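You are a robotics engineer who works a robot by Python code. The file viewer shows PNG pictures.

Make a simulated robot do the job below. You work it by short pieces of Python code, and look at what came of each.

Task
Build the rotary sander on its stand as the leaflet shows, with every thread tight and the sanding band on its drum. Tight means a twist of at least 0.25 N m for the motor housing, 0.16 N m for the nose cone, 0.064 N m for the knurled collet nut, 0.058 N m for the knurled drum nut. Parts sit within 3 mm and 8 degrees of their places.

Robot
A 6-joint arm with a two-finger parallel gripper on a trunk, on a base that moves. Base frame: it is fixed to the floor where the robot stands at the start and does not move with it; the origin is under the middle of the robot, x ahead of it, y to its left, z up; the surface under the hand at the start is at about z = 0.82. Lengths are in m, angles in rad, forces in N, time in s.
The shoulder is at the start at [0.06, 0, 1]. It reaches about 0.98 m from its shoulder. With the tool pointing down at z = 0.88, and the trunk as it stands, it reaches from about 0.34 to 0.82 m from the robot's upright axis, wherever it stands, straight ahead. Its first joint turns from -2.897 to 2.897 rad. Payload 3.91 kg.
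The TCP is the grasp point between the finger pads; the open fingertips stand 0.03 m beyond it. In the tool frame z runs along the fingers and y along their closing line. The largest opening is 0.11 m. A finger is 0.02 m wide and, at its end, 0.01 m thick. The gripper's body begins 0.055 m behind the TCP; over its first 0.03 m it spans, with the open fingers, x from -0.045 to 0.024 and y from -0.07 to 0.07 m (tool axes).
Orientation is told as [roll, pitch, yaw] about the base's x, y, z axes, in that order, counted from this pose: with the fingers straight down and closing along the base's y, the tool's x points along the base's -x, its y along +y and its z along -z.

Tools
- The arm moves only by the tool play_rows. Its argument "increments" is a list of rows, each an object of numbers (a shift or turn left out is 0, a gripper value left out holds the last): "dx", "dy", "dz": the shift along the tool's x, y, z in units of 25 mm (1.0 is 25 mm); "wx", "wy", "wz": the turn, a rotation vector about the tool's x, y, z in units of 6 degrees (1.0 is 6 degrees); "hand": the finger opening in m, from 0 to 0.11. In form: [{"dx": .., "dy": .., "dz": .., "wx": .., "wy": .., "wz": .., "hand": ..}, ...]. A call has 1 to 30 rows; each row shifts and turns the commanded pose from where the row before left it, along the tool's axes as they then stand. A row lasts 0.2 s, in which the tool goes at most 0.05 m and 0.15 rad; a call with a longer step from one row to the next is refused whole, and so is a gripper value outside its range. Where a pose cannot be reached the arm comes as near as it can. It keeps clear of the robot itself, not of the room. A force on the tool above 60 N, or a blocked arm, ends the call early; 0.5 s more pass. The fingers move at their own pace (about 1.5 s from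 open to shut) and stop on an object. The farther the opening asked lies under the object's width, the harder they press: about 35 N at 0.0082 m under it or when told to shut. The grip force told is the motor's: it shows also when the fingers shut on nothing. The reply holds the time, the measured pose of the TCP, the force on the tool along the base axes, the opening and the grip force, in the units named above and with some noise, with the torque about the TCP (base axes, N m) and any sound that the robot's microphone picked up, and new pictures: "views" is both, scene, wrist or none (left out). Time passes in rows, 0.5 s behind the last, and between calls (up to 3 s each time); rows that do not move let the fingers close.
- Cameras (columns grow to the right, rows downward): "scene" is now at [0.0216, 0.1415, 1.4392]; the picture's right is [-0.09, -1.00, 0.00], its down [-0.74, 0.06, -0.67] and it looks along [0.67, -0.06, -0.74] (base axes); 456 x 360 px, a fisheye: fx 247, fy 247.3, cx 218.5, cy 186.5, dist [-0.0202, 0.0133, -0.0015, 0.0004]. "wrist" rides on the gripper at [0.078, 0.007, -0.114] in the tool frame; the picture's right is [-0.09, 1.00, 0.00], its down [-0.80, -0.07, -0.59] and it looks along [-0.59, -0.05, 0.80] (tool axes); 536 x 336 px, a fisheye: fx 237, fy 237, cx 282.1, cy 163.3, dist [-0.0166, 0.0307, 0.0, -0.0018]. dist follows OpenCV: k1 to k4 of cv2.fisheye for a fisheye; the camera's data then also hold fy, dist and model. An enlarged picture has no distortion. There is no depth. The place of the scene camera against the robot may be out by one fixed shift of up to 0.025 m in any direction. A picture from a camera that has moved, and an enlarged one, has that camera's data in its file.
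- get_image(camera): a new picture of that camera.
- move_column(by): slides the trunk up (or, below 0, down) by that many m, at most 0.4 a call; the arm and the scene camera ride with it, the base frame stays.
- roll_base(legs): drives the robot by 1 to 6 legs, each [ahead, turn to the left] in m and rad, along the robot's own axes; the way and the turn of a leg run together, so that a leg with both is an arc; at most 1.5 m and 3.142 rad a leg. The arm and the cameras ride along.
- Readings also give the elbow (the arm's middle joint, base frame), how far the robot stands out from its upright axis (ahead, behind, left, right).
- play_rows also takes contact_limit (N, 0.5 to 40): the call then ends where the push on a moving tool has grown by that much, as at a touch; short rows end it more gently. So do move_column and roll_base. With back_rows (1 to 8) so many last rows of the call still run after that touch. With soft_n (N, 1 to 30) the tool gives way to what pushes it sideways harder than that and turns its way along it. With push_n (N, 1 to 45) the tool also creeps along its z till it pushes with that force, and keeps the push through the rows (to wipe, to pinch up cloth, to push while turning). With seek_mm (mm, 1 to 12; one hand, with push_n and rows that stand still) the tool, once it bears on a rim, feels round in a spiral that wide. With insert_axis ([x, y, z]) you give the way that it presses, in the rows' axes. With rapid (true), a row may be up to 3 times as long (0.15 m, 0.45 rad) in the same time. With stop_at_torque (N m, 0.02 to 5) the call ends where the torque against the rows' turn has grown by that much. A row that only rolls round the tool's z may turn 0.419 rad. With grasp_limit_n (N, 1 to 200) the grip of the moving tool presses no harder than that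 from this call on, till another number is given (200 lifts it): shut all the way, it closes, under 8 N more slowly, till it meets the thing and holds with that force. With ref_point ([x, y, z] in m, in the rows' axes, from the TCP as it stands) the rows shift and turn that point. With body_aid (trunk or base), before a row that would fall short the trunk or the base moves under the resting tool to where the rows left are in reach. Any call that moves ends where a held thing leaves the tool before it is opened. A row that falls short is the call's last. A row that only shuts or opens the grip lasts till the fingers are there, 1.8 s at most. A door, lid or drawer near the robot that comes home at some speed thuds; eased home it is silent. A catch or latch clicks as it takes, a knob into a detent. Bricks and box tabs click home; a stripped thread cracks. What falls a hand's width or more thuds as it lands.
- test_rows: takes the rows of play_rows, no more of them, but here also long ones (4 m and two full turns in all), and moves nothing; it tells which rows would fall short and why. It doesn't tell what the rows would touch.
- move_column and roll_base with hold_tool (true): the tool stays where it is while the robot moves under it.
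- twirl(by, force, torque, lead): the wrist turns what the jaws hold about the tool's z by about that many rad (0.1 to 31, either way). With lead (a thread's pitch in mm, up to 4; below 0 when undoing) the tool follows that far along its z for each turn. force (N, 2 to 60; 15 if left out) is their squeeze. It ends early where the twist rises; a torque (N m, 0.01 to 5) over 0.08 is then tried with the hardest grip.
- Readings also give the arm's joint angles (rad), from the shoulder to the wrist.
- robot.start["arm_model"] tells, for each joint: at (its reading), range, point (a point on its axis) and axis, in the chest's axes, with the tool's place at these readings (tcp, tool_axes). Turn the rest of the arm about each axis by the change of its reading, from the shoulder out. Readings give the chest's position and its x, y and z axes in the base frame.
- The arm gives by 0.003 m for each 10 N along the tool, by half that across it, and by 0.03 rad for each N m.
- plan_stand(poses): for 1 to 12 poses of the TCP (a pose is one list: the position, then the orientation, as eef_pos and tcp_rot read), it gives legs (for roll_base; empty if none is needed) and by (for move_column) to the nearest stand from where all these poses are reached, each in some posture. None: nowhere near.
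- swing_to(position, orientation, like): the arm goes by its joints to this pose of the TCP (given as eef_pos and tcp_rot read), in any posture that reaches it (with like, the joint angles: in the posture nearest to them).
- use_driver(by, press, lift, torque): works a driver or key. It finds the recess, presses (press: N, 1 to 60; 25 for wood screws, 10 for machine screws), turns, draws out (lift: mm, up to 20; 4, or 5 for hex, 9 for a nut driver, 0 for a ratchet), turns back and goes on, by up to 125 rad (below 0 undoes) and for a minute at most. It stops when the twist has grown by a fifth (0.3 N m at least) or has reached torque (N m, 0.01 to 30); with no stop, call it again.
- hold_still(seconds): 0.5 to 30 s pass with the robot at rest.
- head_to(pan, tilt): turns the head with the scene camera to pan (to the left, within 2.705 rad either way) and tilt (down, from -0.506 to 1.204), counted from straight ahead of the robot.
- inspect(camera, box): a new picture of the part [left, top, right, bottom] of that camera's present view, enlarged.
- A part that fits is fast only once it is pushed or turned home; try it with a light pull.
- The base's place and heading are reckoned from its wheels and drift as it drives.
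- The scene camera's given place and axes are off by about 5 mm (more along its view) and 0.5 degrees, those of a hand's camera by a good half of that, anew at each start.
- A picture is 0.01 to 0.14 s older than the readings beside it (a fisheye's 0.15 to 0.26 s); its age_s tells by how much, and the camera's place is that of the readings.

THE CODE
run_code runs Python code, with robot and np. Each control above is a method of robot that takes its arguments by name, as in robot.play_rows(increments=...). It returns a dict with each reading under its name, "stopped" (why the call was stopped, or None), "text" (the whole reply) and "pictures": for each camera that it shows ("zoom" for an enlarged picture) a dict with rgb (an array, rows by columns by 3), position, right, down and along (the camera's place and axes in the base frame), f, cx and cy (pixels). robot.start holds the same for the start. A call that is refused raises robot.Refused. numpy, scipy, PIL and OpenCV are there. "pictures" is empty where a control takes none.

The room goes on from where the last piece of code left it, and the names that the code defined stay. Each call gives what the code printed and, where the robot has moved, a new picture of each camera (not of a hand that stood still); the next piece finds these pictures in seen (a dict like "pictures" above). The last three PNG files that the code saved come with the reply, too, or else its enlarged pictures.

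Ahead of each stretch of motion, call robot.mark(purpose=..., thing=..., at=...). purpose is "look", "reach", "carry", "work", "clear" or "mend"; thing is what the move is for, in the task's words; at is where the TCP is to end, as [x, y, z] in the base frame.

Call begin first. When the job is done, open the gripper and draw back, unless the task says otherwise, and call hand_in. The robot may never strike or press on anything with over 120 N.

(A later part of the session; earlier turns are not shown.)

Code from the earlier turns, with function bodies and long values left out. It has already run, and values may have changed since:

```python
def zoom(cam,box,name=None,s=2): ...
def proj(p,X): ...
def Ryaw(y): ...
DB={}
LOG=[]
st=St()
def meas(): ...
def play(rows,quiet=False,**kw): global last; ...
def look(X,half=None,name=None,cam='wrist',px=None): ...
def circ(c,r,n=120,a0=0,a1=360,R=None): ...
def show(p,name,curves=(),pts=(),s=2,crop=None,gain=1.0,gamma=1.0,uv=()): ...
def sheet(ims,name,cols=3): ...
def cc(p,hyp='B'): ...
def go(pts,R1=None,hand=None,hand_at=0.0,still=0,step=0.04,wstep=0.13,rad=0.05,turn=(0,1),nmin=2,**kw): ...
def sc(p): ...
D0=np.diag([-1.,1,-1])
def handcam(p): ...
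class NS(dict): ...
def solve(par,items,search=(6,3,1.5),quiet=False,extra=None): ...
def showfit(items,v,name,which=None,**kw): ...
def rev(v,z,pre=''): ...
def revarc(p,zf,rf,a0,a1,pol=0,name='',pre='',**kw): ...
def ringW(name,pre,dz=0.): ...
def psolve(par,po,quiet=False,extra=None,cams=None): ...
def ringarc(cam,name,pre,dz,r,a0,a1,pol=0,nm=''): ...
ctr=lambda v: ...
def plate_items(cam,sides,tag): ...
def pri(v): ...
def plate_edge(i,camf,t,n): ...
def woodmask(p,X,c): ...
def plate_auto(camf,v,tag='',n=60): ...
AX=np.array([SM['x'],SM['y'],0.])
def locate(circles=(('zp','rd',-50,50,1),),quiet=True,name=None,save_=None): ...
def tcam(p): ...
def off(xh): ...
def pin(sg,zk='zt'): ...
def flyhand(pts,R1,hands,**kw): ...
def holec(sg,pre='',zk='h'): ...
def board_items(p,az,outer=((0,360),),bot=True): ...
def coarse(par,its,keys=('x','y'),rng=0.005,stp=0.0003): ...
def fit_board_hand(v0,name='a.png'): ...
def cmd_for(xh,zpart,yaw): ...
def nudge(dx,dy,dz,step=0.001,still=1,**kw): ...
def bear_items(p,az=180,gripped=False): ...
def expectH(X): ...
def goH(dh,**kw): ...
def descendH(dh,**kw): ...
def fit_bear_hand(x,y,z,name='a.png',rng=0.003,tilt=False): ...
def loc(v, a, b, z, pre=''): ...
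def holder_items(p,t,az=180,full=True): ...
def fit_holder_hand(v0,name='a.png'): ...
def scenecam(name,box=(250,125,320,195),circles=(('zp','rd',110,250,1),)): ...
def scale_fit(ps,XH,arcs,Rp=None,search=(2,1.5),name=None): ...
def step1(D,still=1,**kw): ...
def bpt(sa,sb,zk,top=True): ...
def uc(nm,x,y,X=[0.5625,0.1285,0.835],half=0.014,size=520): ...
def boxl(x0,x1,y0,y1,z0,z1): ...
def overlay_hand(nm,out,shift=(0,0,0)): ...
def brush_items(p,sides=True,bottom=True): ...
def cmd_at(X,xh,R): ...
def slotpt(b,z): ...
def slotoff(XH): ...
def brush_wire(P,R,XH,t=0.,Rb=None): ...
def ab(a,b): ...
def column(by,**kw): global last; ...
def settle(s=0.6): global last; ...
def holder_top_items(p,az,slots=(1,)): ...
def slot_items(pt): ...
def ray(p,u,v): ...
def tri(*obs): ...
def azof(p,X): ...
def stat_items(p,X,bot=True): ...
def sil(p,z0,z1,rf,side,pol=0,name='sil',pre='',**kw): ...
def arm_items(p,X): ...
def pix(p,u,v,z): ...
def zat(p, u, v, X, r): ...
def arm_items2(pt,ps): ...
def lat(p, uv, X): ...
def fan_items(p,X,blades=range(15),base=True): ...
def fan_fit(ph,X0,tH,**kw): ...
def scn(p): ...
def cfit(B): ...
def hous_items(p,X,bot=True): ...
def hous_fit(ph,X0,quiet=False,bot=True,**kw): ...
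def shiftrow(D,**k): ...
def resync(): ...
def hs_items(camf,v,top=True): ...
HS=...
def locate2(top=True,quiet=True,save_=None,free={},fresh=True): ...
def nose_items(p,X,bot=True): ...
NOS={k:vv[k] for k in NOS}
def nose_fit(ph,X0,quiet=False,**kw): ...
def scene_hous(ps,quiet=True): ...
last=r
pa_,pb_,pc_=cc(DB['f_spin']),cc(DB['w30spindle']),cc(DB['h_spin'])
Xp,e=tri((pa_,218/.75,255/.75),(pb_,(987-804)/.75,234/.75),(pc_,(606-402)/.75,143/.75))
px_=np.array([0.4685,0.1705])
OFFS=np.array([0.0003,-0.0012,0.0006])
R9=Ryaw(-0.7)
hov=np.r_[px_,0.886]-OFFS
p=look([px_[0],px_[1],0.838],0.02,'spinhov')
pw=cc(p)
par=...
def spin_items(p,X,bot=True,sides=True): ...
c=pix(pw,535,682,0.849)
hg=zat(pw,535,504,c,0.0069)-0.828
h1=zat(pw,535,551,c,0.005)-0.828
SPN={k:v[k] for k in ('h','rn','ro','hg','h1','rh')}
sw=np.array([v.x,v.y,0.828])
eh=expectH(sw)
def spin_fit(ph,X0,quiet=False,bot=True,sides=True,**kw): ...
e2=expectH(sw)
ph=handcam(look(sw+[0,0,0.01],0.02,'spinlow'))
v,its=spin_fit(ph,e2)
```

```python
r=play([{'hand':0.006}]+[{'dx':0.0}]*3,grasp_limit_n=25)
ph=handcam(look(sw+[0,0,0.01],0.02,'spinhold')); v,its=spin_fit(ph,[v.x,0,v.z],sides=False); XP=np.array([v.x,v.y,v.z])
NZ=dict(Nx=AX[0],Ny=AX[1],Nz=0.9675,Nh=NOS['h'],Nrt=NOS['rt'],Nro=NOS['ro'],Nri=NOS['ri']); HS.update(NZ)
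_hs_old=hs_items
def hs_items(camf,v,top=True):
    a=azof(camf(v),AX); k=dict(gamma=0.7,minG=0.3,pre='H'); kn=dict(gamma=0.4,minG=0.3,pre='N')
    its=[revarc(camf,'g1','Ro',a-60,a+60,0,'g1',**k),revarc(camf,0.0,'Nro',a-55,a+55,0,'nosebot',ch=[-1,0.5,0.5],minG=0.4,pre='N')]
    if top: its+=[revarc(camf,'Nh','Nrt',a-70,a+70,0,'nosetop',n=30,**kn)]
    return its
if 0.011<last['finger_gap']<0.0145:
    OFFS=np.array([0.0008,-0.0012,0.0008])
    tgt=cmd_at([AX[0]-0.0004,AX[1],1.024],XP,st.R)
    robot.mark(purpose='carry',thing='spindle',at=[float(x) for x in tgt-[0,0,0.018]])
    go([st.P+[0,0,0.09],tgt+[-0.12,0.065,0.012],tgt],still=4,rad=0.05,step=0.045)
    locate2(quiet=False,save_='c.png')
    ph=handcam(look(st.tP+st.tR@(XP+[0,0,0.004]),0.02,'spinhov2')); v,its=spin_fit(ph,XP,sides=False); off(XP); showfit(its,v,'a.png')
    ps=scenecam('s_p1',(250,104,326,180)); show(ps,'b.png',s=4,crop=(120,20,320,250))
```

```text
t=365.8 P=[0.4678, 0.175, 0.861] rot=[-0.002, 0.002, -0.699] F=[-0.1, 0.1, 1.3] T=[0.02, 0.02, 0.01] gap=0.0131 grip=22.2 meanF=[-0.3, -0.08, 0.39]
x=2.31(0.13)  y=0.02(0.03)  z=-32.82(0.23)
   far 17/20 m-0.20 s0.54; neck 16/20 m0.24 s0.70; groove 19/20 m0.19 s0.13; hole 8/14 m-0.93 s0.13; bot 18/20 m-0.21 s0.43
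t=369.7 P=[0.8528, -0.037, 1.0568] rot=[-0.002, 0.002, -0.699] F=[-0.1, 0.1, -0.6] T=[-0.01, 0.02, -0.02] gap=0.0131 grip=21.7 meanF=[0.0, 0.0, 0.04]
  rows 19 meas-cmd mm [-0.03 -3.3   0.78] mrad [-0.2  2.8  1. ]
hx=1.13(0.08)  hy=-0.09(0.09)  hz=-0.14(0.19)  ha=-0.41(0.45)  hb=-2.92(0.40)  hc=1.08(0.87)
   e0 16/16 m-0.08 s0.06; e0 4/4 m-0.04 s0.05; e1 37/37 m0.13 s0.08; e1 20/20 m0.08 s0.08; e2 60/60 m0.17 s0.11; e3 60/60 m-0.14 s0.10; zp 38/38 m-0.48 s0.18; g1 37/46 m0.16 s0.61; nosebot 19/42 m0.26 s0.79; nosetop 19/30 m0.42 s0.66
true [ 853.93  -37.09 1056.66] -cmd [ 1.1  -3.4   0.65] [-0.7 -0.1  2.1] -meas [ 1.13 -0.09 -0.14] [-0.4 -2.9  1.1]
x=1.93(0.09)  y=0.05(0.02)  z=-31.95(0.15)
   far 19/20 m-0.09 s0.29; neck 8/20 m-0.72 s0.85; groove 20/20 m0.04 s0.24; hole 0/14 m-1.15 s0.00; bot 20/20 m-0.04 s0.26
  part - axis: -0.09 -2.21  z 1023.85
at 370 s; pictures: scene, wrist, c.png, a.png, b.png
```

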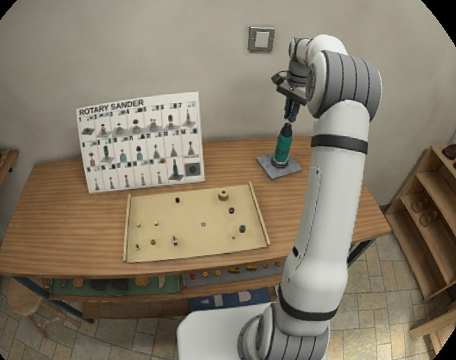

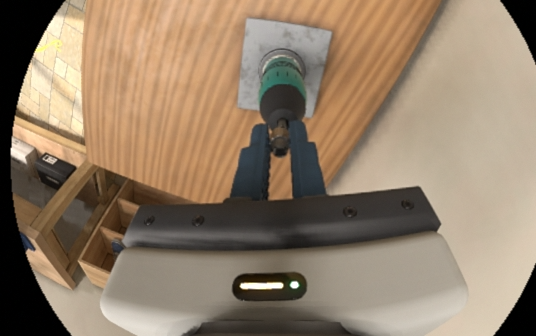

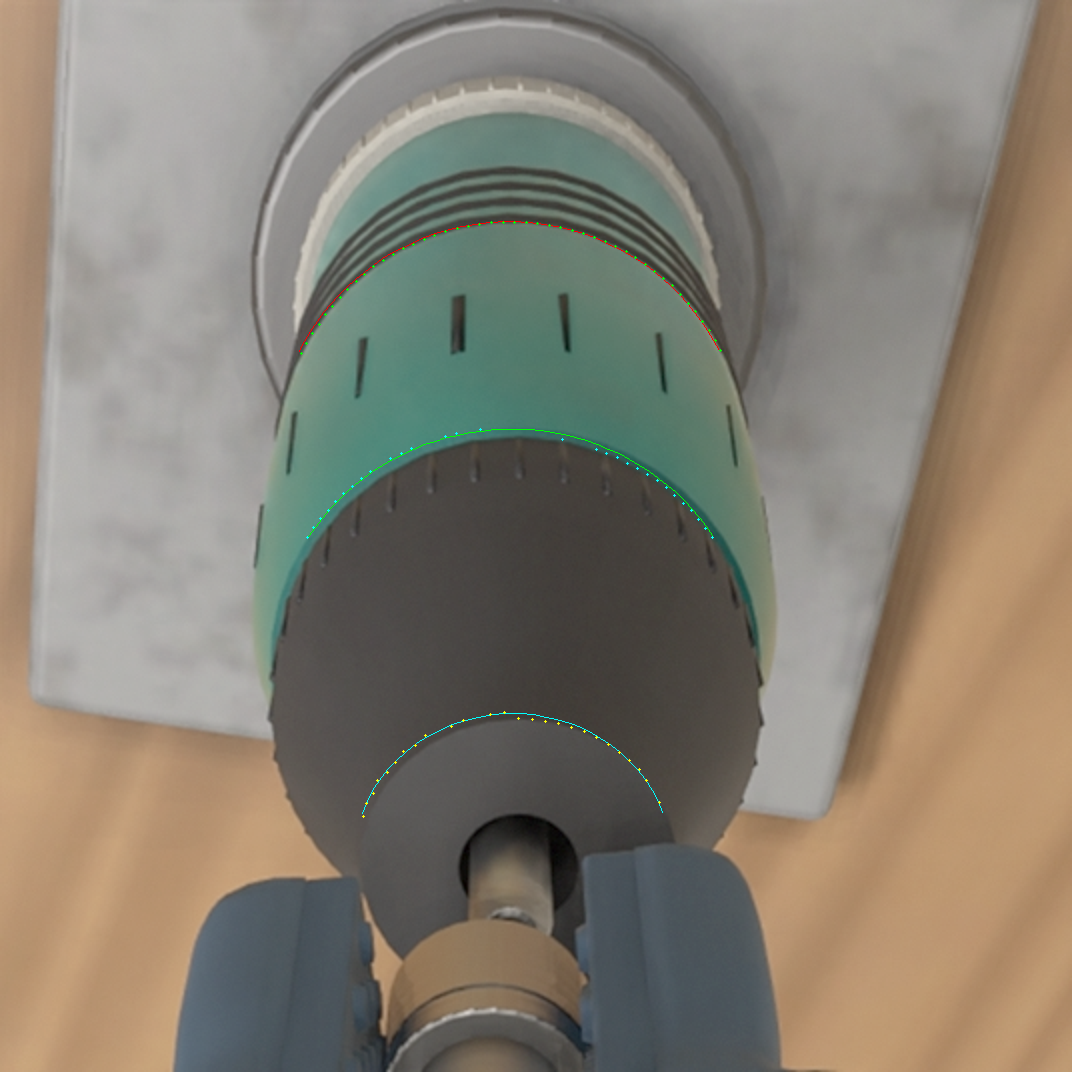

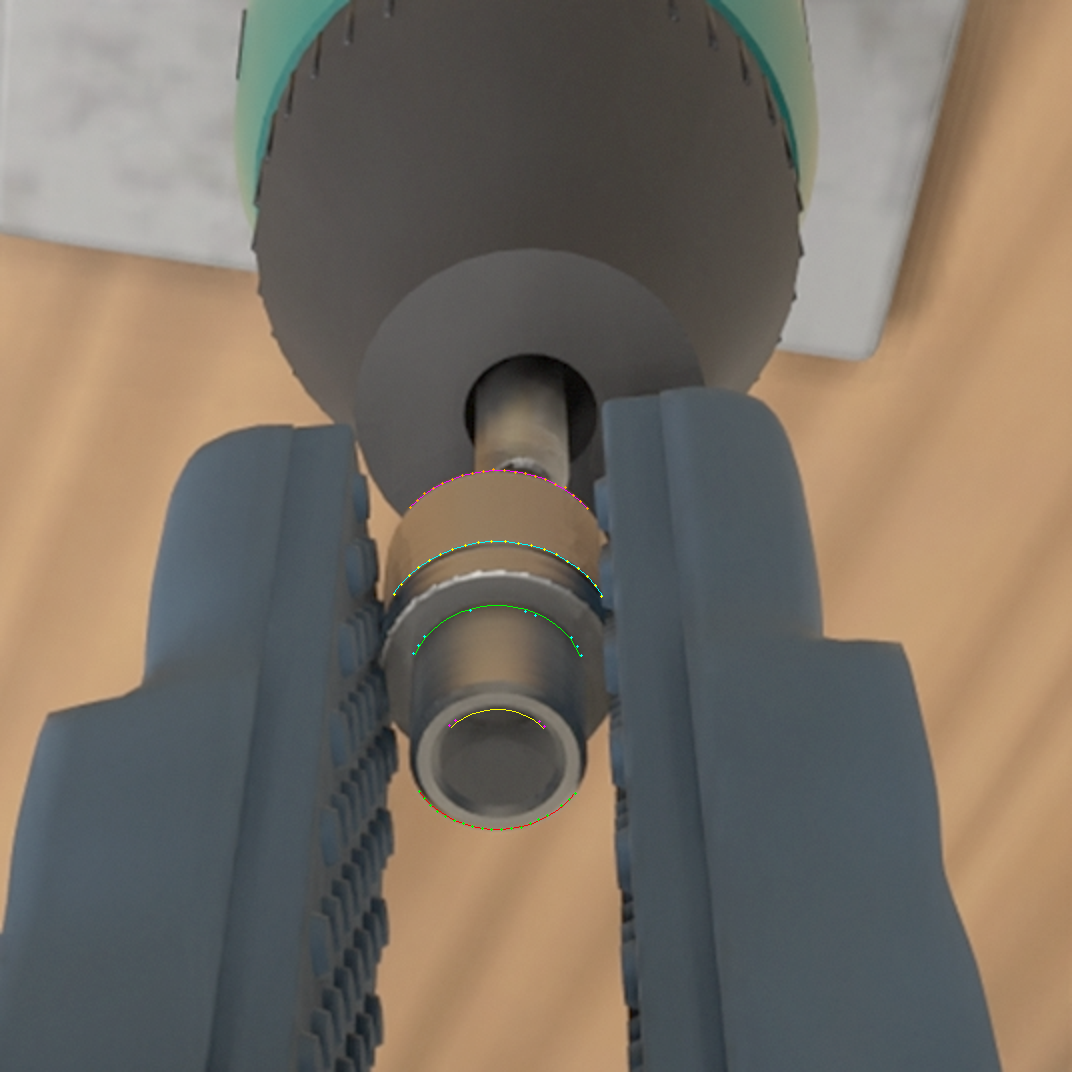

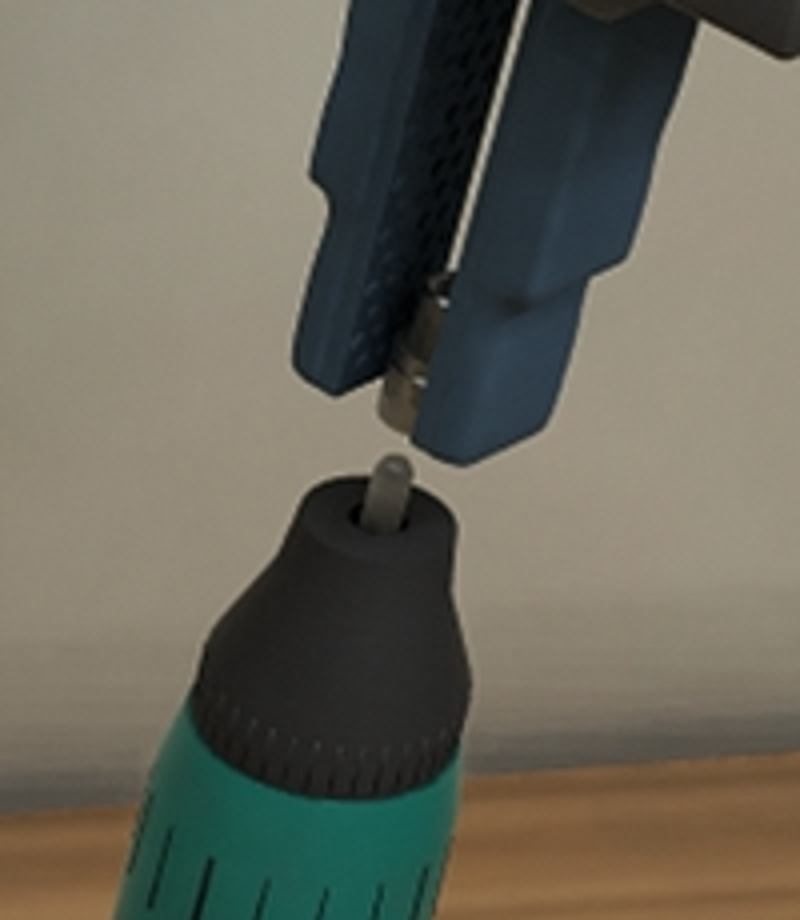

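```python
def noseH(name=None,quiet=False,hole=True,save_=None,half=0.04):
    "the nose cone's axis in the hand frame; sets st.tP so that the cone is on AX"
    locate(); Xg=st.tR.T@(np.array([AX[0],AX[1],HS['Nz']])-st.tP); Rm=meas()[1]@D0; up=Rm.T@[0,0,1]
    ph=handcam(look([AX[0],AX[1],0.995],half,name or 'tmpn')); a=azof(ph,Xg); k=dict(gamma=0.4,minG=0.3)
    its=[revarc(ph,'h','rt',a-75,a+75,0,'top',n=40,**k),revarc(ph,0.0,'ro',a-55,a+55,1,'bot',ch=[-1,0.5,0.5],minG=0.6)]
    if hole: its.append(revarc(ph,'h','ri',a-80,a+80,1,'hole',n=20,**k))
    par={**NOS,'x':(Xg[0],0.002),'y':(Xg[1],0.002),'z':(Xg[2],0.0002),'a':-up[1],'b':up[0],'ro':(0.0204,0.0003)}
    v=solve(coarse(par,its,rng=0.002,stp=0.0002),its,(3,2,1.2),quiet=quiet)
    if save_: showfit(its,v,save_,gamma=0.5)
    T=rev(v,v.h); st.tR=Rm; st.tP=np.array([AX[0],AX[1],HS['Nz']+v.h])-Rm@T
    print('by nose: true',np.round(st.tP*1000,2),'-cmd',np.round((st.tP-st.P)*1000,2)); return v
vn=noseH(save_='a.png'); off(XP)
pt=tcam(DB['spinhov2']); k=dict(gamma=0.8,minG=0.3)
ps2=scene_hous(ps)
its=[sil(pt,1.005,1.011,0.003,s,0,n=10,**k) for s in(-1,1)]+[sil(ps2,1.005,1.013,0.003,s,0,n=10,**k) for s in(-1,1)]
vsh=solve(dict(x=(AX[0]-0.0005,0.001),y=(AX[1],0.001),z=0),its,(3,2)); print('shaft-AX',(np.array([vsh.x,vsh.y])-AX[:2])*1000)
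its=[revarc(ps2,'h','rt',a+100,a+260,1,'topfar',gamma=0.5,minG=0.3) for a in [azof(ps2,AX)]]+[sil(ps2,0.001,0.009,'ro',s,1,n=10,gamma=0.6,minG=0.3) for s in(-1,1)]
vq=solve({**NOS,'x':AX[0],'y':(AX[1],0.002),'z':(0.9675,0.002)},its,(3,2)); print('nose in scene',(vq.y-AX[1])*1000)
Xw=st.tP+st.tR@XP
its=[sil(ps2,0.002,0.010,0.007,s,0,n=10,**k) for s in(-1,)]
print([proj(ps2,it.fun(NS(x=Xw[0],y=Xw[1],z=Xw[2])))[0] for it in its])
show(ps2,'b.png',curves=[circ(Xw,0.007),circ(Xw+[0,0,0.0125],0.007),circ([vsh.x,vsh.y,1.0135],0.003)],s=8,crop=(180,90,270,170))
```

```text
true [ 854.78  -37.79 1056.77] -cmd [ 1.96 -4.09  0.75] [2.6 3.5 2.4] -meas [ 1.98 -0.79 -0.03] [2.8 0.6 1.4] -A [ 1.62 -0.44 -0.33] [-0.4  1.   2.5] n 235
ro=20.55(0.06)  x=1.37(0.19)  y=2.17(0.02)  z=-88.92(0.46)
   top 40/40 m-0.08 s0.21; bot 42/42 m0.06 s0.23; hole 20/20 m0.21 s0.15
by nose: true [ 853.61  -37.13 1056.43] -cmd [ 0.79 -3.43  0.41]
  part - axis: -0.50 -2.24  z 1023.60
x=855.02(0.08)  y=-36.35(0.08)
   sil 10/10 m-0.17 s0.11; sil 10/10 m-0.19 s0.18; sil 10/10 m0.05 s0.10; sil 10/10 m0.03 s0.09
shaft-AX [-0.7893  0.026 ]
y=-36.18(0.06)  z=968.30(0.06)
   topfar 54/62 m0.01 s0.30; sil 10/10 m0.30 s0.17; sil 10/10 m0.09 s0.17
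nose in scene 0.200211079327689
[array([214.8389, 117.6545])]
at 370 s; pictures: a.png, b.png
```

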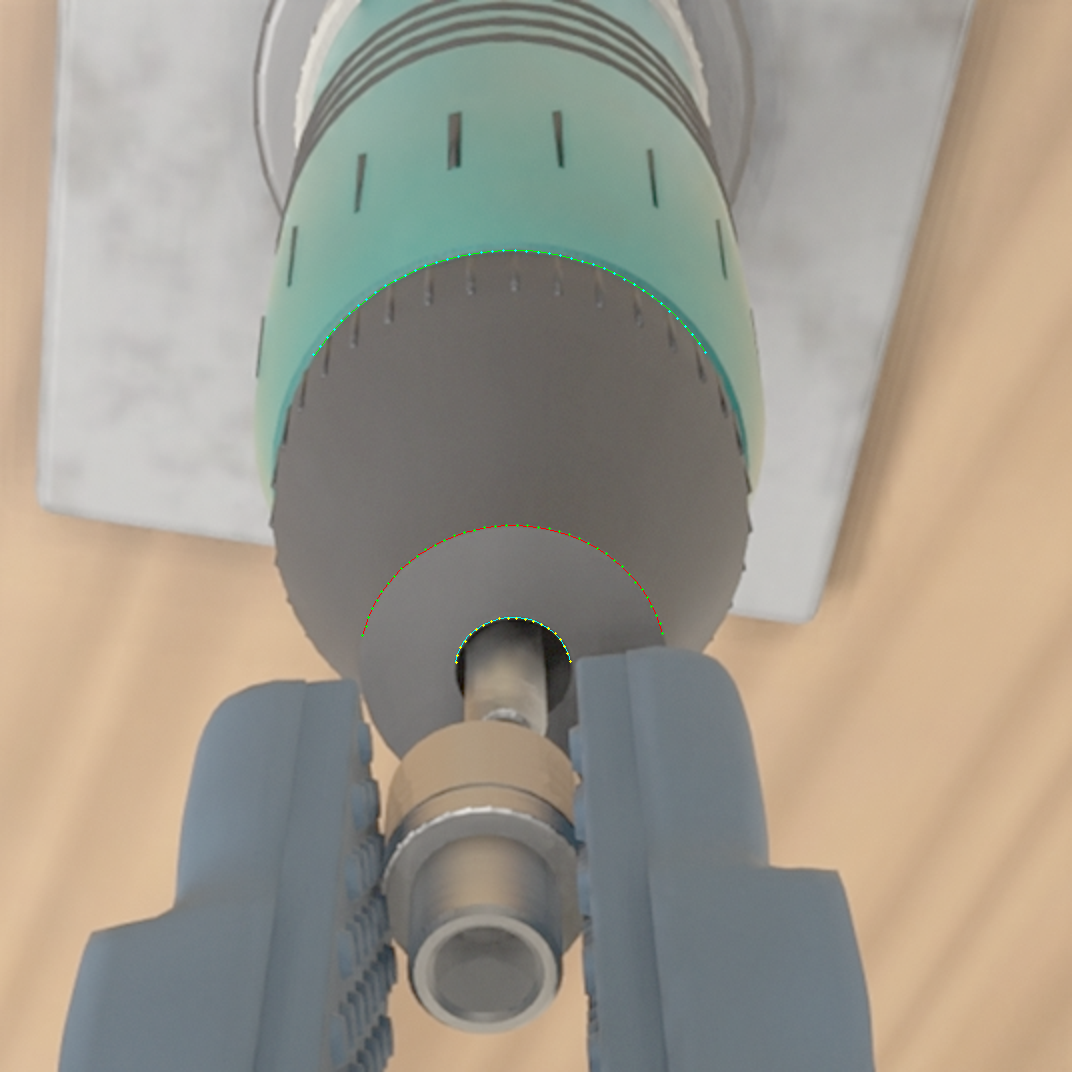

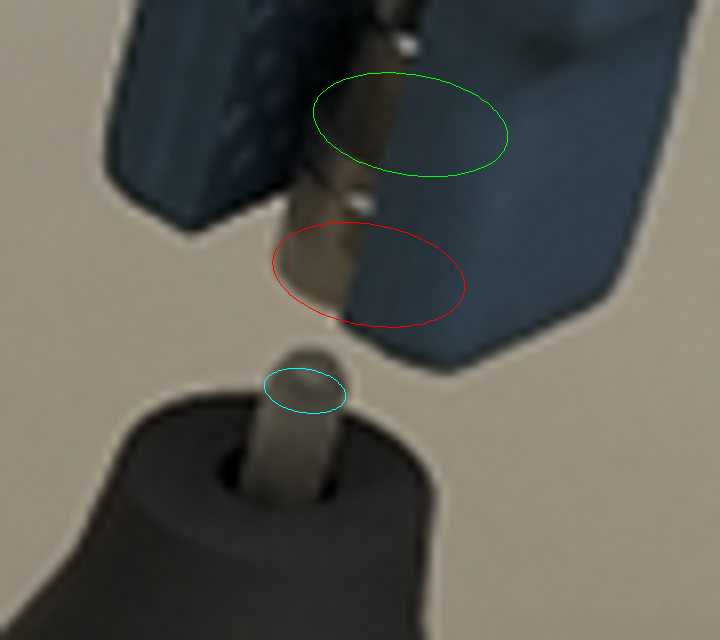

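```python
P0=st.P.copy()
r=go([P0+[-0.0002,0.0018,-0.004],P0+[-0.0002,0.0018,-0.021]],step=0.003,still=3,contact_limit=4,rad=0.001)
if r['stopped']: settle(0.6)
print([l for l in r['text'].split('\n') if 'sound' in l or 'heard' in l])
vn=noseH(hole=False,save_='a.png'); off(XP)
ps=scenecam('s_p2',(250,104,326,180)); show(ps,'b.png',s=8,crop=(170,100,270,190))
```

```text
t=372.5 P=[0.8535, -0.0339, 1.0391] rot=[-0.002, 0.002, -0.699] F=[0.6, -0.1, 0.9] T=[-0.03, 0.01, 0.0] gap=0.0131 grip=21.8 STOP:stopped in row 11: the force on the tool changed by as much as was asked; the commanded pose now lies on the row's line, as far along as the tool got | heard: snap
  rows 14 meas-cmd mm [ 0.87 -2.    0.01] mrad [-0.2  2.8  1. ]
t=373.1 P=[0.8534, -0.0339, 1.0391] rot=[-0.002, 0.002, -0.699] F=[0.0, -0.2, 0.9] T=[-0.02, -0.03, -0.02] gap=0.0131 grip=22.2 meanF=[0.17, -0.08, 1.06]
['heard: snap']
true [ 855.32  -34.09 1039.69] -cmd [ 2.69 -2.19  0.59] [1.  4.4 2.3] -meas [ 1.92 -0.19  0.59] [1.3 1.5 1.2] -A [0.97 1.18 1.36] [-1.1  1.7  2.3] n 230
ro=20.62(0.04)  x=3.51(0.10)  y=-0.63(0.03)  z=-72.15(0.21)
   top 29/40 m-0.11 s0.45; bot 42/42 m0.02 s0.18
by nose: true [ 853.73  -33.62 1039.65] -cmd [ 1.1  -1.72  0.56]
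  part - axis: -0.39 1.28  z 1006.83
at 373 s; pictures: scene, wrist, a.png, b.png
```

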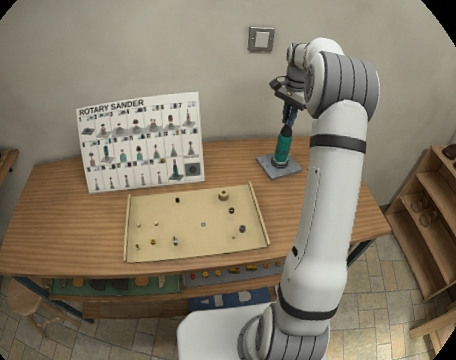

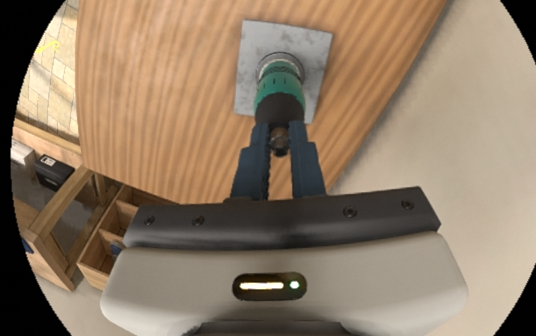

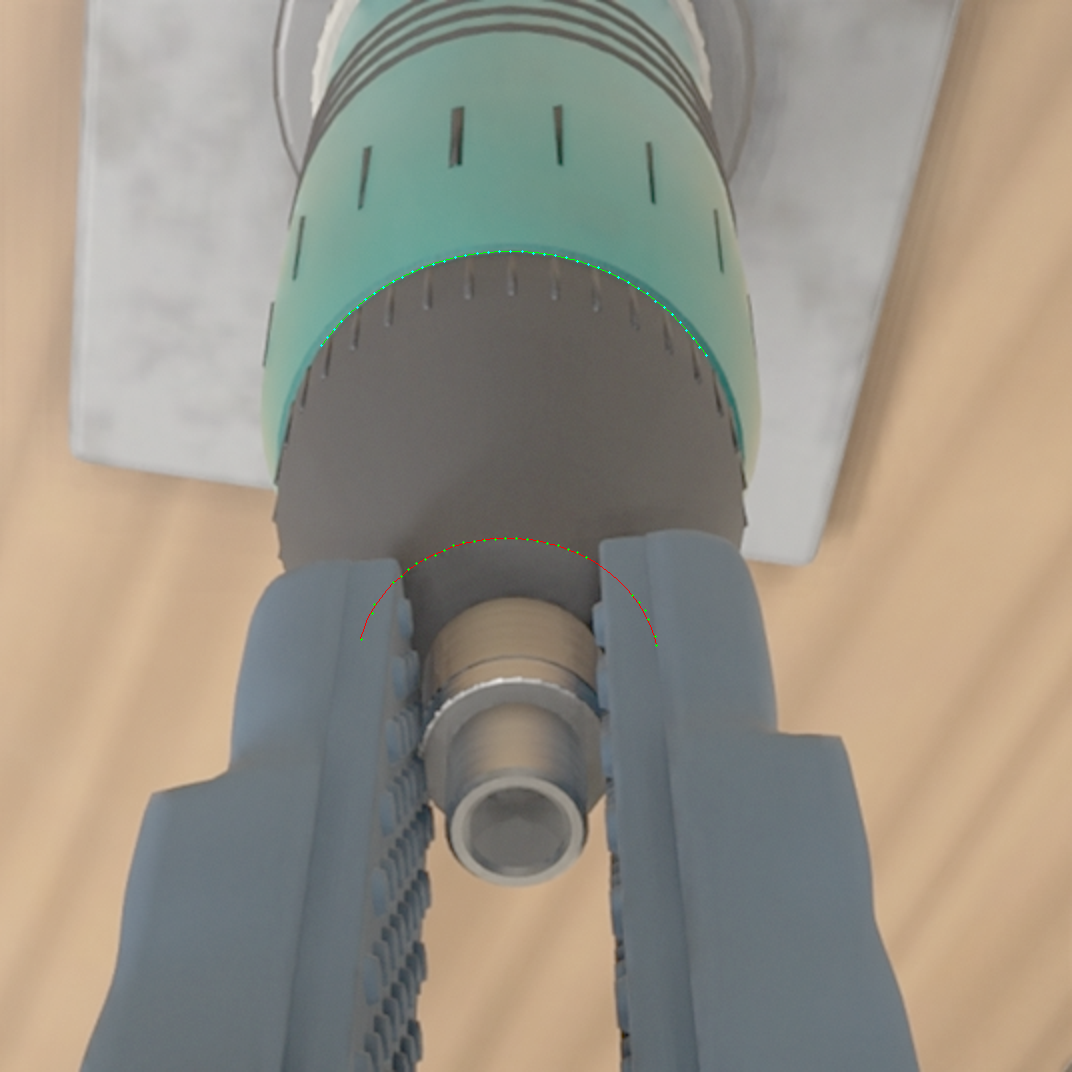

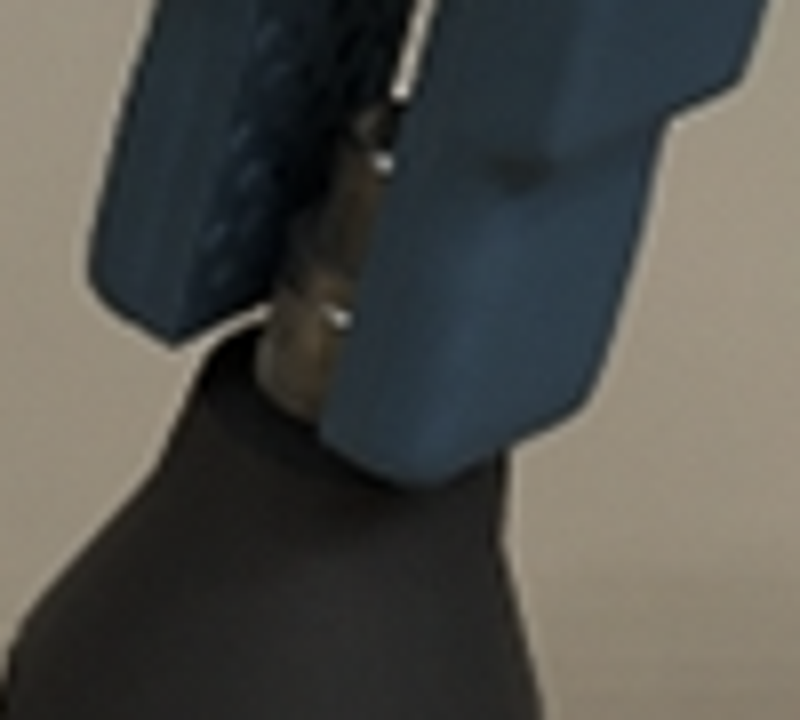

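```python
for t in LOG:
    L=t.split('\n'); h=[l for l in L if l.startswith('heard')]
    if h: print(L[0],L[1],h)
print(len(LOG))
```

```text
time: 372.5 eef_pos: [0.8535, -0.0339, 1.0391] ['heard: snap']
114
at 373 s; pictures: none, as the robot has not moved
```

```python
robot.mark(purpose='clear',thing='spindle',at=[float(x) for x in st.P+[0,0,0.04]])
r=play([{'hand':0.022}]+[{'dx':0.0}]*3)
vn=noseH(hole=False)
pt=tcam(look([AX[0],AX[1],1.015],0.02,'spinrel')); Xw=st.tP+st.tR@XP
vS,its=spin_fit(pt,Xw); showfit(its,vS,'a.png'); print((np.array([vS.x,vS.y])-AX[:2])*1000)
pa_,pb_=cc(DB['w20collet']),cc(DB['h_collet'])
qs=sc(zoom('scene',[128,238,148,258]))
ims=[show(pa_,None,s=3,crop=(130,200,310,380)),show(pb_,None,s=3,crop=(160,90,340,270)),show(qs,None,s=3,crop=(140,130,320,310))]; sheet(ims,'b.png',3)
Xc,e=tri((pa_,(975-804)/.75,(629-402)/.75),(pb_,(593-402)/.75,(538-402)/.75)); print(Xc,e)
```

```text
t=374.2 P=[0.8526, -0.0337, 1.039] rot=[-0.002, 0.002, -0.699] F=[0.4, 0.3, -0.7] T=[0.03, 0.0, 0.02] gap=0.0219 grip=0.0 meanF=[0.13, 0.08, 0.15]
true [ 854.32  -33.4  1039.43] -cmd [ 1.69 -1.5   0.33] [1.5 4.6 2.4] -meas [1.72 0.3  0.43] [1.7 1.8 1.4] -A [-0.01 -0.19  1.78] [ 0.3  3.  -0.5] n 229
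ro=20.63(0.04)  x=4.80(0.10)  y=-0.56(0.02)  z=-71.86(0.21)
   top 39/40 m-0.00 s0.39; bot 42/42 m0.02 s0.18
by nose: true [ 852.7   -32.85 1039.37] -cmd [ 0.07 -0.95  0.28]
x=855.50(0.08)  y=-36.82(0.09)  z=1006.19(0.21)
   far 6/20 m-0.36 s0.80; neck 5/20 m-0.98 s0.15; groove 16/20 m0.19 s0.26; hole 13/14 m-0.19 s0.27; sil 9/10 m-0.09 s0.24; sil 9/10 m-0.29 s0.24; sil 8/8 m-0.30 s0.34; sil 2/8 m0.79 s0.82; bot 20/20 m0.09 s0.14
[-0.3092 -0.4413]
[0.4083 0.3236 0.8369] [array([ 0.4, -0.2]), array([-0.1,  0.5])]
at 374 s; pictures: scene, wrist, a.png, b.png
```

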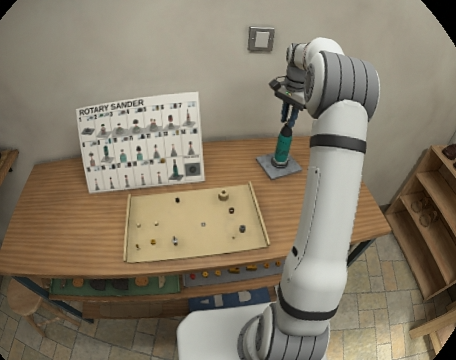

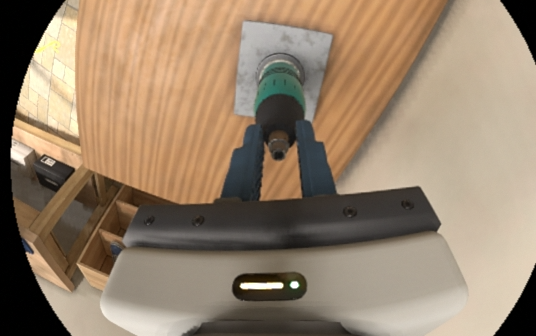

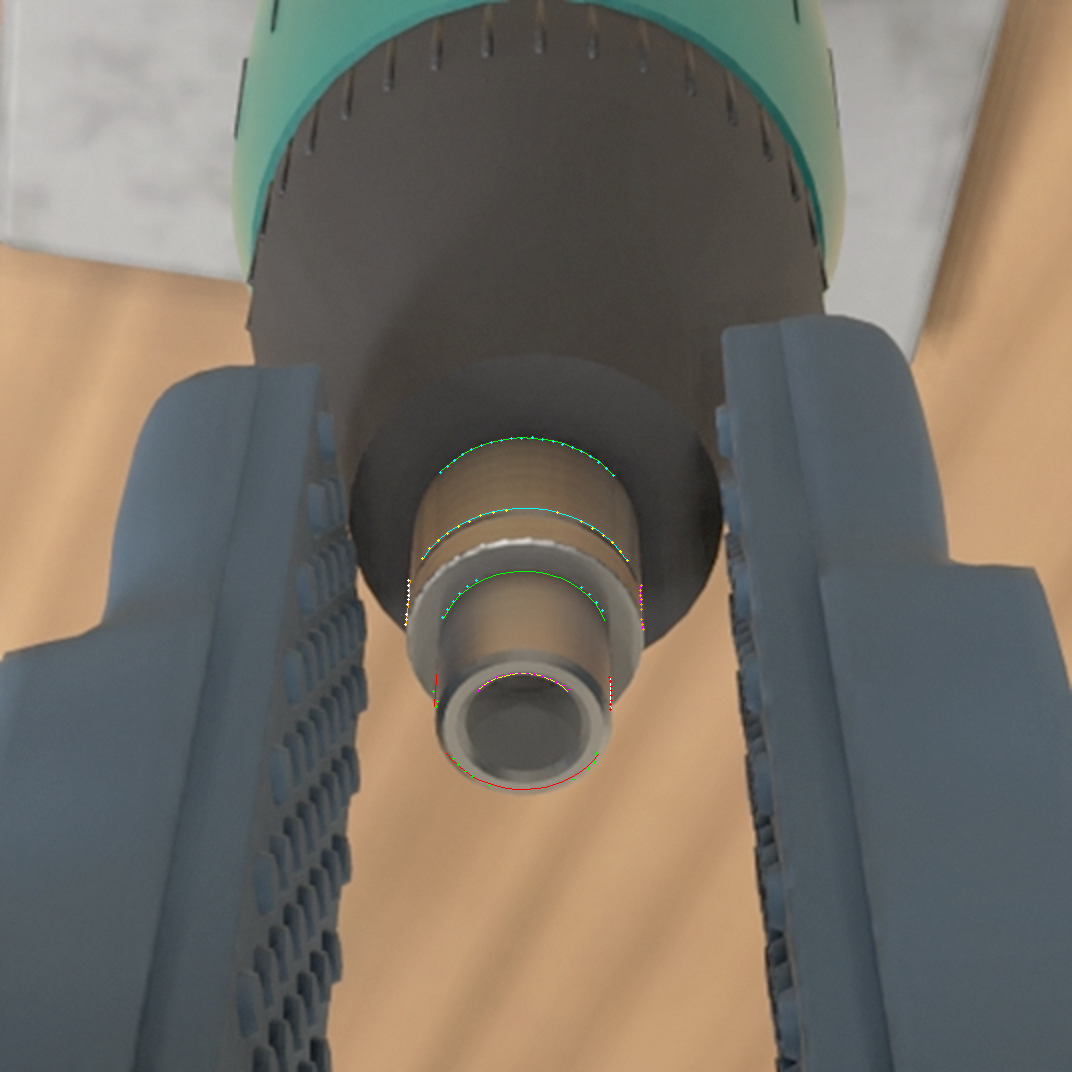

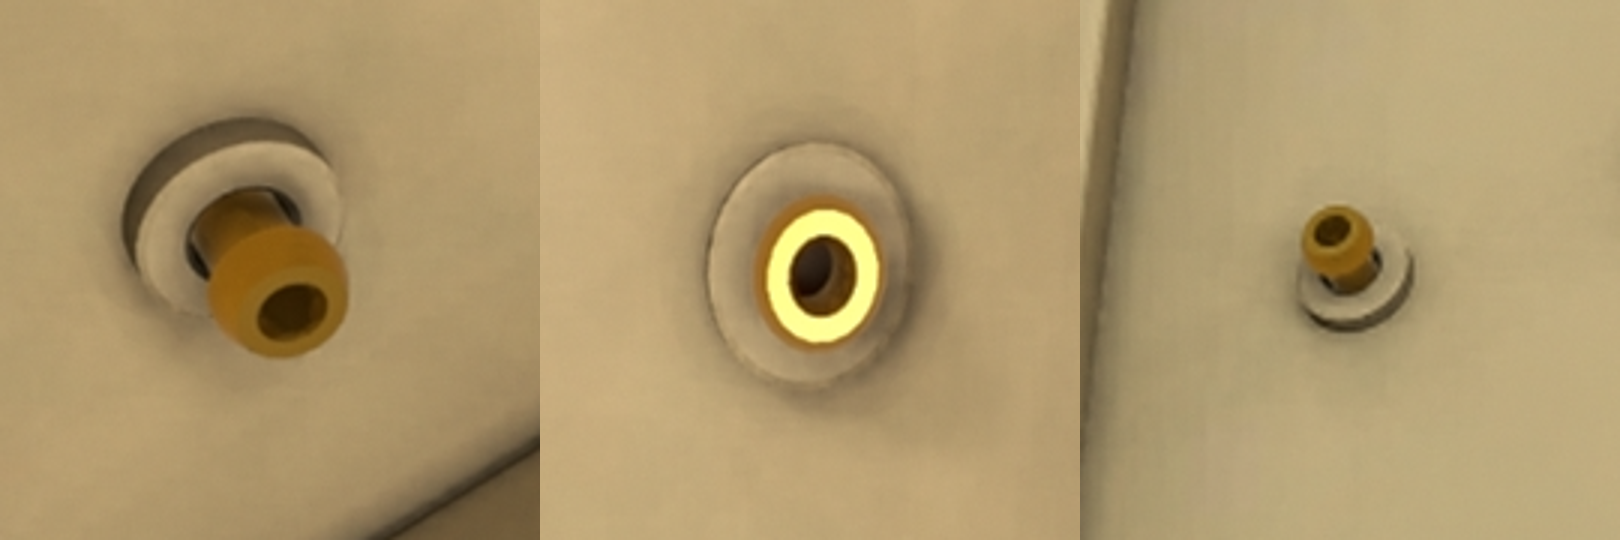

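```python
SW=dict(SPN,x=vS.x,y=vS.y,z=vS.z)
def U(u,v,x0,y0,s=3): return (x0+(u+0.5)/s-0.5)*2,(y0+(v+0.5)/s-0.5)*2
for q_,nm in ((pa_,'a'),(qs,'s')):
    c0=np.array([0.4083,0.3236]); a=azof(q_,c0); k=dict(gamma=0.8,minG=0.3)
    its=[revarc(q_,0.0,'R',a-60,a+60,1,'b',n=20,**k),revarc(q_,'H','R',a-60,a+60,-1,'t',n=20,**k)]
    par=dict(x=(c0[0],0.003),y=(c0[1],0.003),z=0.828,R=(0.0066,0.0005),H=(0.003,0.001))
    w=solve(coarse(par,its,rng=0.005),its,(4,2,1.2))
    uv=U(294,311,130,200) if nm=='a' else U(1332-1080,230,140,130)
    print(lat(q_,(uv[0]/2,uv[1]/2),[w.x,w.y]))
    if nm=='a':
        wc=w; h=lat(q_,(uv[0]/2,uv[1]/2),[w.x,w.y])[2]/1000
        show(q_,'a.png',curves=[circ([w.x,w.y,h],0.0019),circ([w.x,w.y,h],0.0033),circ([w.x,w.y,h-0.0015],0.004),circ([w.x,w.y,h-0.004],0.004),circ([w.x,w.y,0.831],0.0028)],s=7,crop=(150,220,280,340))
pl=zoom('scene',[176,134,196,154]); show(pl,'b.png',s=2)
```

```text
x=409.82(0.05)  y=320.23(0.11)  R=6.94(0.09)  H=3.41(0.06)
   b 20/20 m-0.02 s0.05; t 20/20 m-0.01 s0.08
[ -0.1309  -0.0443 841.7826]
x=408.12(0.15)  y=321.84(0.18)  R=6.92(0.18)  H=3.41(0.14)
   b 20/20 m-0.01 s0.10; t 20/20 m0.03 s0.11
[  0.1714  -0.1432 842.1599]
at 374 s; pictures: a.png, b.png
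```

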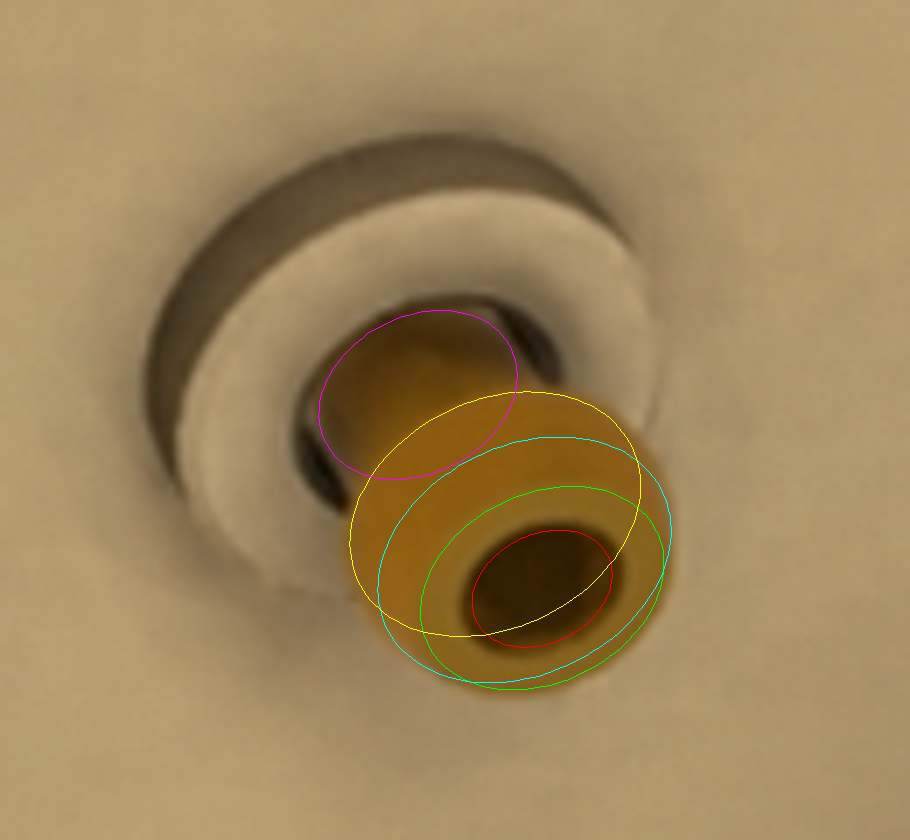

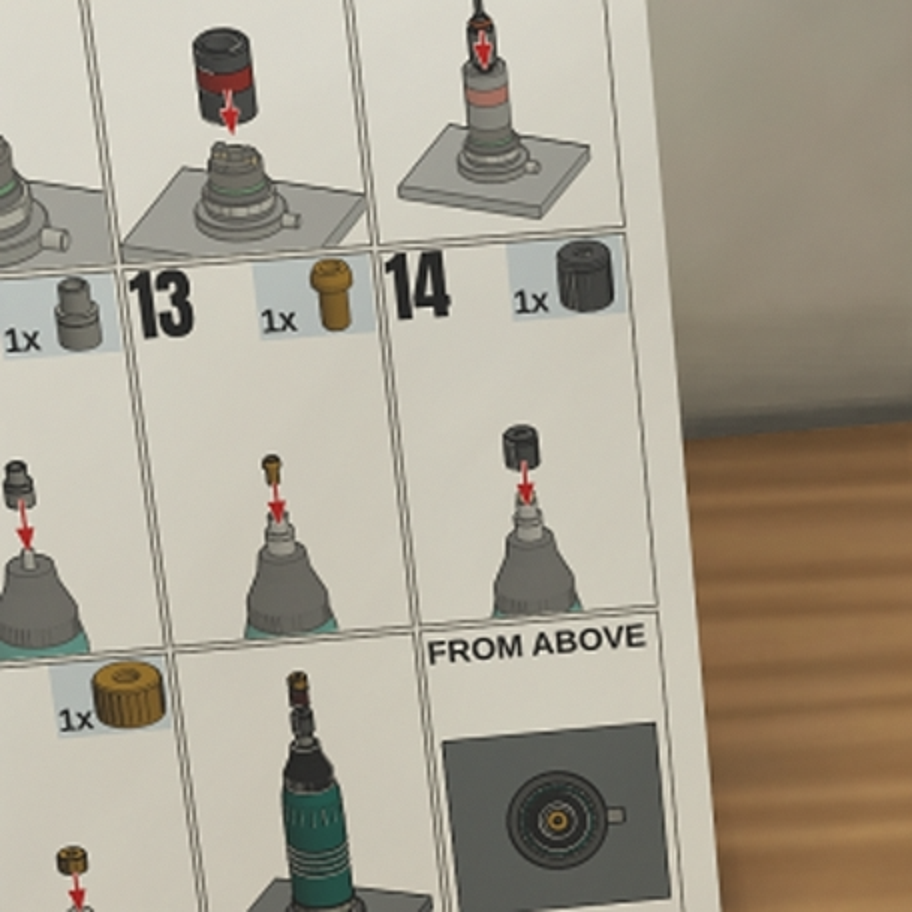

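```python
COL=dict(h=0.014,ri=0.00215,rt=0.0034,rh=0.00415,h0=0.010,h1=0.0125,rs=0.0029)
cx_=np.array([0.409,0.3215])
OFFS=np.array([0.0006,-0.0015,0.0012])
hov=np.r_[cx_,0.884]-OFFS
robot.mark(purpose='reach',thing='collet',at=[float(cx_[0]),float(cx_[1]),0.8655])
flyhand([st.P+[0,0,0.06],hov+[0.03,-0.025,0.10],hov],None,[(0.2,0.018)],still=4,rad=0.03,step=0.045)
p=look([cx_[0],cx_[1],0.835],0.016,'colhov'); pw=cc(p)
YEL=[0.5,0.5,-1]
def ring_items(p,X):
    a=azof(p,X); k=dict(gamma=0.8,minG=0.3)
    return [revarc(p,0.0,'R',a-60,a+60,1,'b',n=20,**k),revarc(p,'H','R',a-60,a+60,-1,'t',n=20,**k)]
def col_items(p,X,sides=True):
    a=azof(p,X); k=dict(gamma=0.8,minG=0.3); ky=dict(ch=YEL,minG=0.4)
    its=[revarc(p,'h','ri',0,360,1,'hole',n=30,**k),revarc(p,'h','rt',a+130,a+230,-1,'far',n=14,**ky)]
    if sides: its+=[sil(p,'h0','h1','rh',s,-1,n=6,**ky) for s in(-1,1)]
    return its
its=col_items(pw,cx_); par={**COL,'x':(cx_[0],0.003),'y':(cx_[1],0.003),'z':0.828,'ri':(0.00215,0.0002),'rt':(0.0034,0.0003),'rh':(0.00415,0.0002)}
v=solve(coarse(par,its,rng=0.005,stp=0.00025),its,(4,2,1.2)); showfit(its,v,'a.png'); print(expectH([v.x,v.y,v.z])*1000,last['joint angles'])
ir=ring_items(pw,cx_); w=solve(dict(x=(v.x,0.001),y=(v.y,0.001),z=0.828,R=0.00693,H=0.0034),ir,(5,3,1.5))
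```

```text
t=378.9 P=[0.4099, 0.3196, 0.8816] rot=[0.001, -0.001, -0.702] F=[0.2, 0.3, -0.3] T=[0.0, 0.03, 0.01] gap=0.018 grip=0.0 meanF=[-0.15, -0.13, -0.05]
  rows 23 meas-cmd [ 1.5 -3.4 -1.2]
ri=2.23(0.01)  rt=3.51(0.03)  rh=4.27(0.02)  x=409.16(0.02)  y=324.48(0.02)
   hole 30/30 m0.01 s0.10; far 14/14 m0.01 s0.16; sil 6/6 m0.01 s0.12; sil 6/6 m-0.05 s0.11
[ -3.7706   3.1993 -53.5995] [-0.819, 0.375, 0.0, 2.114, 0.0, 0.651, 1.859]
x=409.14(0.02)  y=324.52(0.02)
   b 19/20 m-0.21 s0.26; t 20/20 m0.13 s0.14
at 379 s; pictures: scene, wrist, a.png
```

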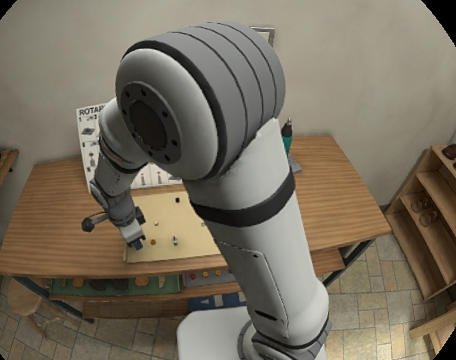

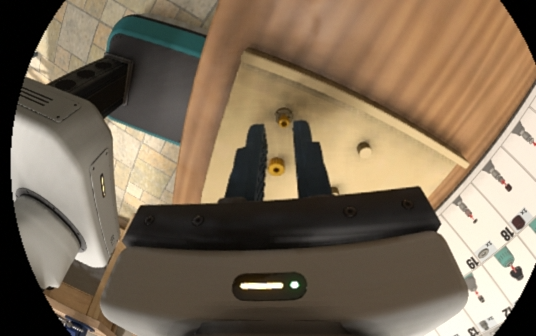

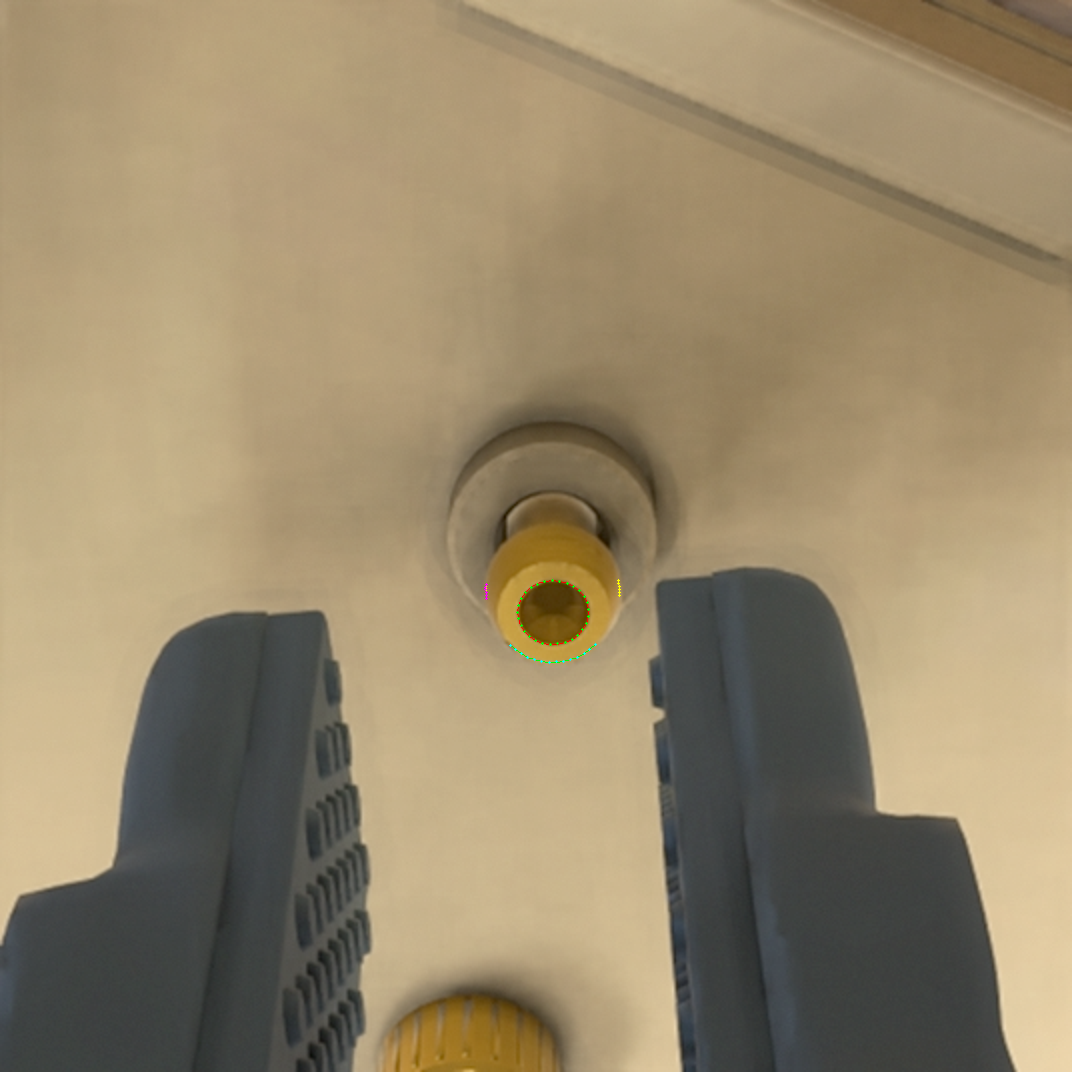

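```python
COL.update(ri=v.ri,rt=v.rt,rh=v.rh); cw=np.array([v.x,v.y,0.828]); look([0.440,0.285,0.834],0.016,'c_dnut')
MC=np.array([0.0006,-0.0016,0.0007])
def approach(Xw,zh,xh=0.0,**kw):
    "go so that world point Xw (as measured by the readings) comes to (xh,0,zh) in the hand"
    Pm,Rm=meas(); H=st.R@D0; eh=expectH(Xw)-[xh,0,zh]; dev=H.T@(Pm-st.P-MC)
    d=eh+np.array([0.65,0.65,1.0])*dev; print('step',np.round(d*1000,2)); kw.setdefault('step',0.01); kw.setdefault('still',3)
    return descendH(d,**kw)
approach(cw,-0.0375,hand=0.015,hand_at=0.5)
def col_fit(ph,X0,quiet=False,sides=True,**kw):
    its=col_items(ph,X0,sides); par={**COL,'x':(X0[0],0.003),'y':(X0[1],0.003),'z':X0[2],**kw}
    return solve(coarse(par,its,rng=0.0025,stp=0.0002),its,(3,2,1.2),quiet=quiet),its
e2=expectH(cw); print(e2*1000)
ph=handcam(look(cw+[0,0,0.007],0.016,'collow')); v,its=col_fit(ph,e2,z=(e2[2],0.001)); showfit(its,v,'a.png')
```

```text
step [ -2.57   2.68 -18.  ]
t=380.0 P=[0.4095, 0.3241, 0.8635] rot=[-0.001, -0.001, -0.702] F=[0.0, -0.5, 0.4] T=[0.04, -0.02, -0.03] gap=0.0154 grip=0.1 meanF=[0.32, 0.02, 0.12]
  rows 5 meas-cmd mm [ 1.34 -2.61 -1.3 ] mrad [-1.4 -0.1 -2. ]
[ -0.5413   0.1107 -35.4994]
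x=-0.59(0.28)  y=1.22(0.03)  z=-36.28(0.47)
   hole 30/30 m-0.11 s0.16; far 14/14 m0.08 s0.12; sil 6/6 m0.14 s0.22; sil 6/6 m0.21 s0.13
at 380 s; pictures: scene, wrist, a.png
```

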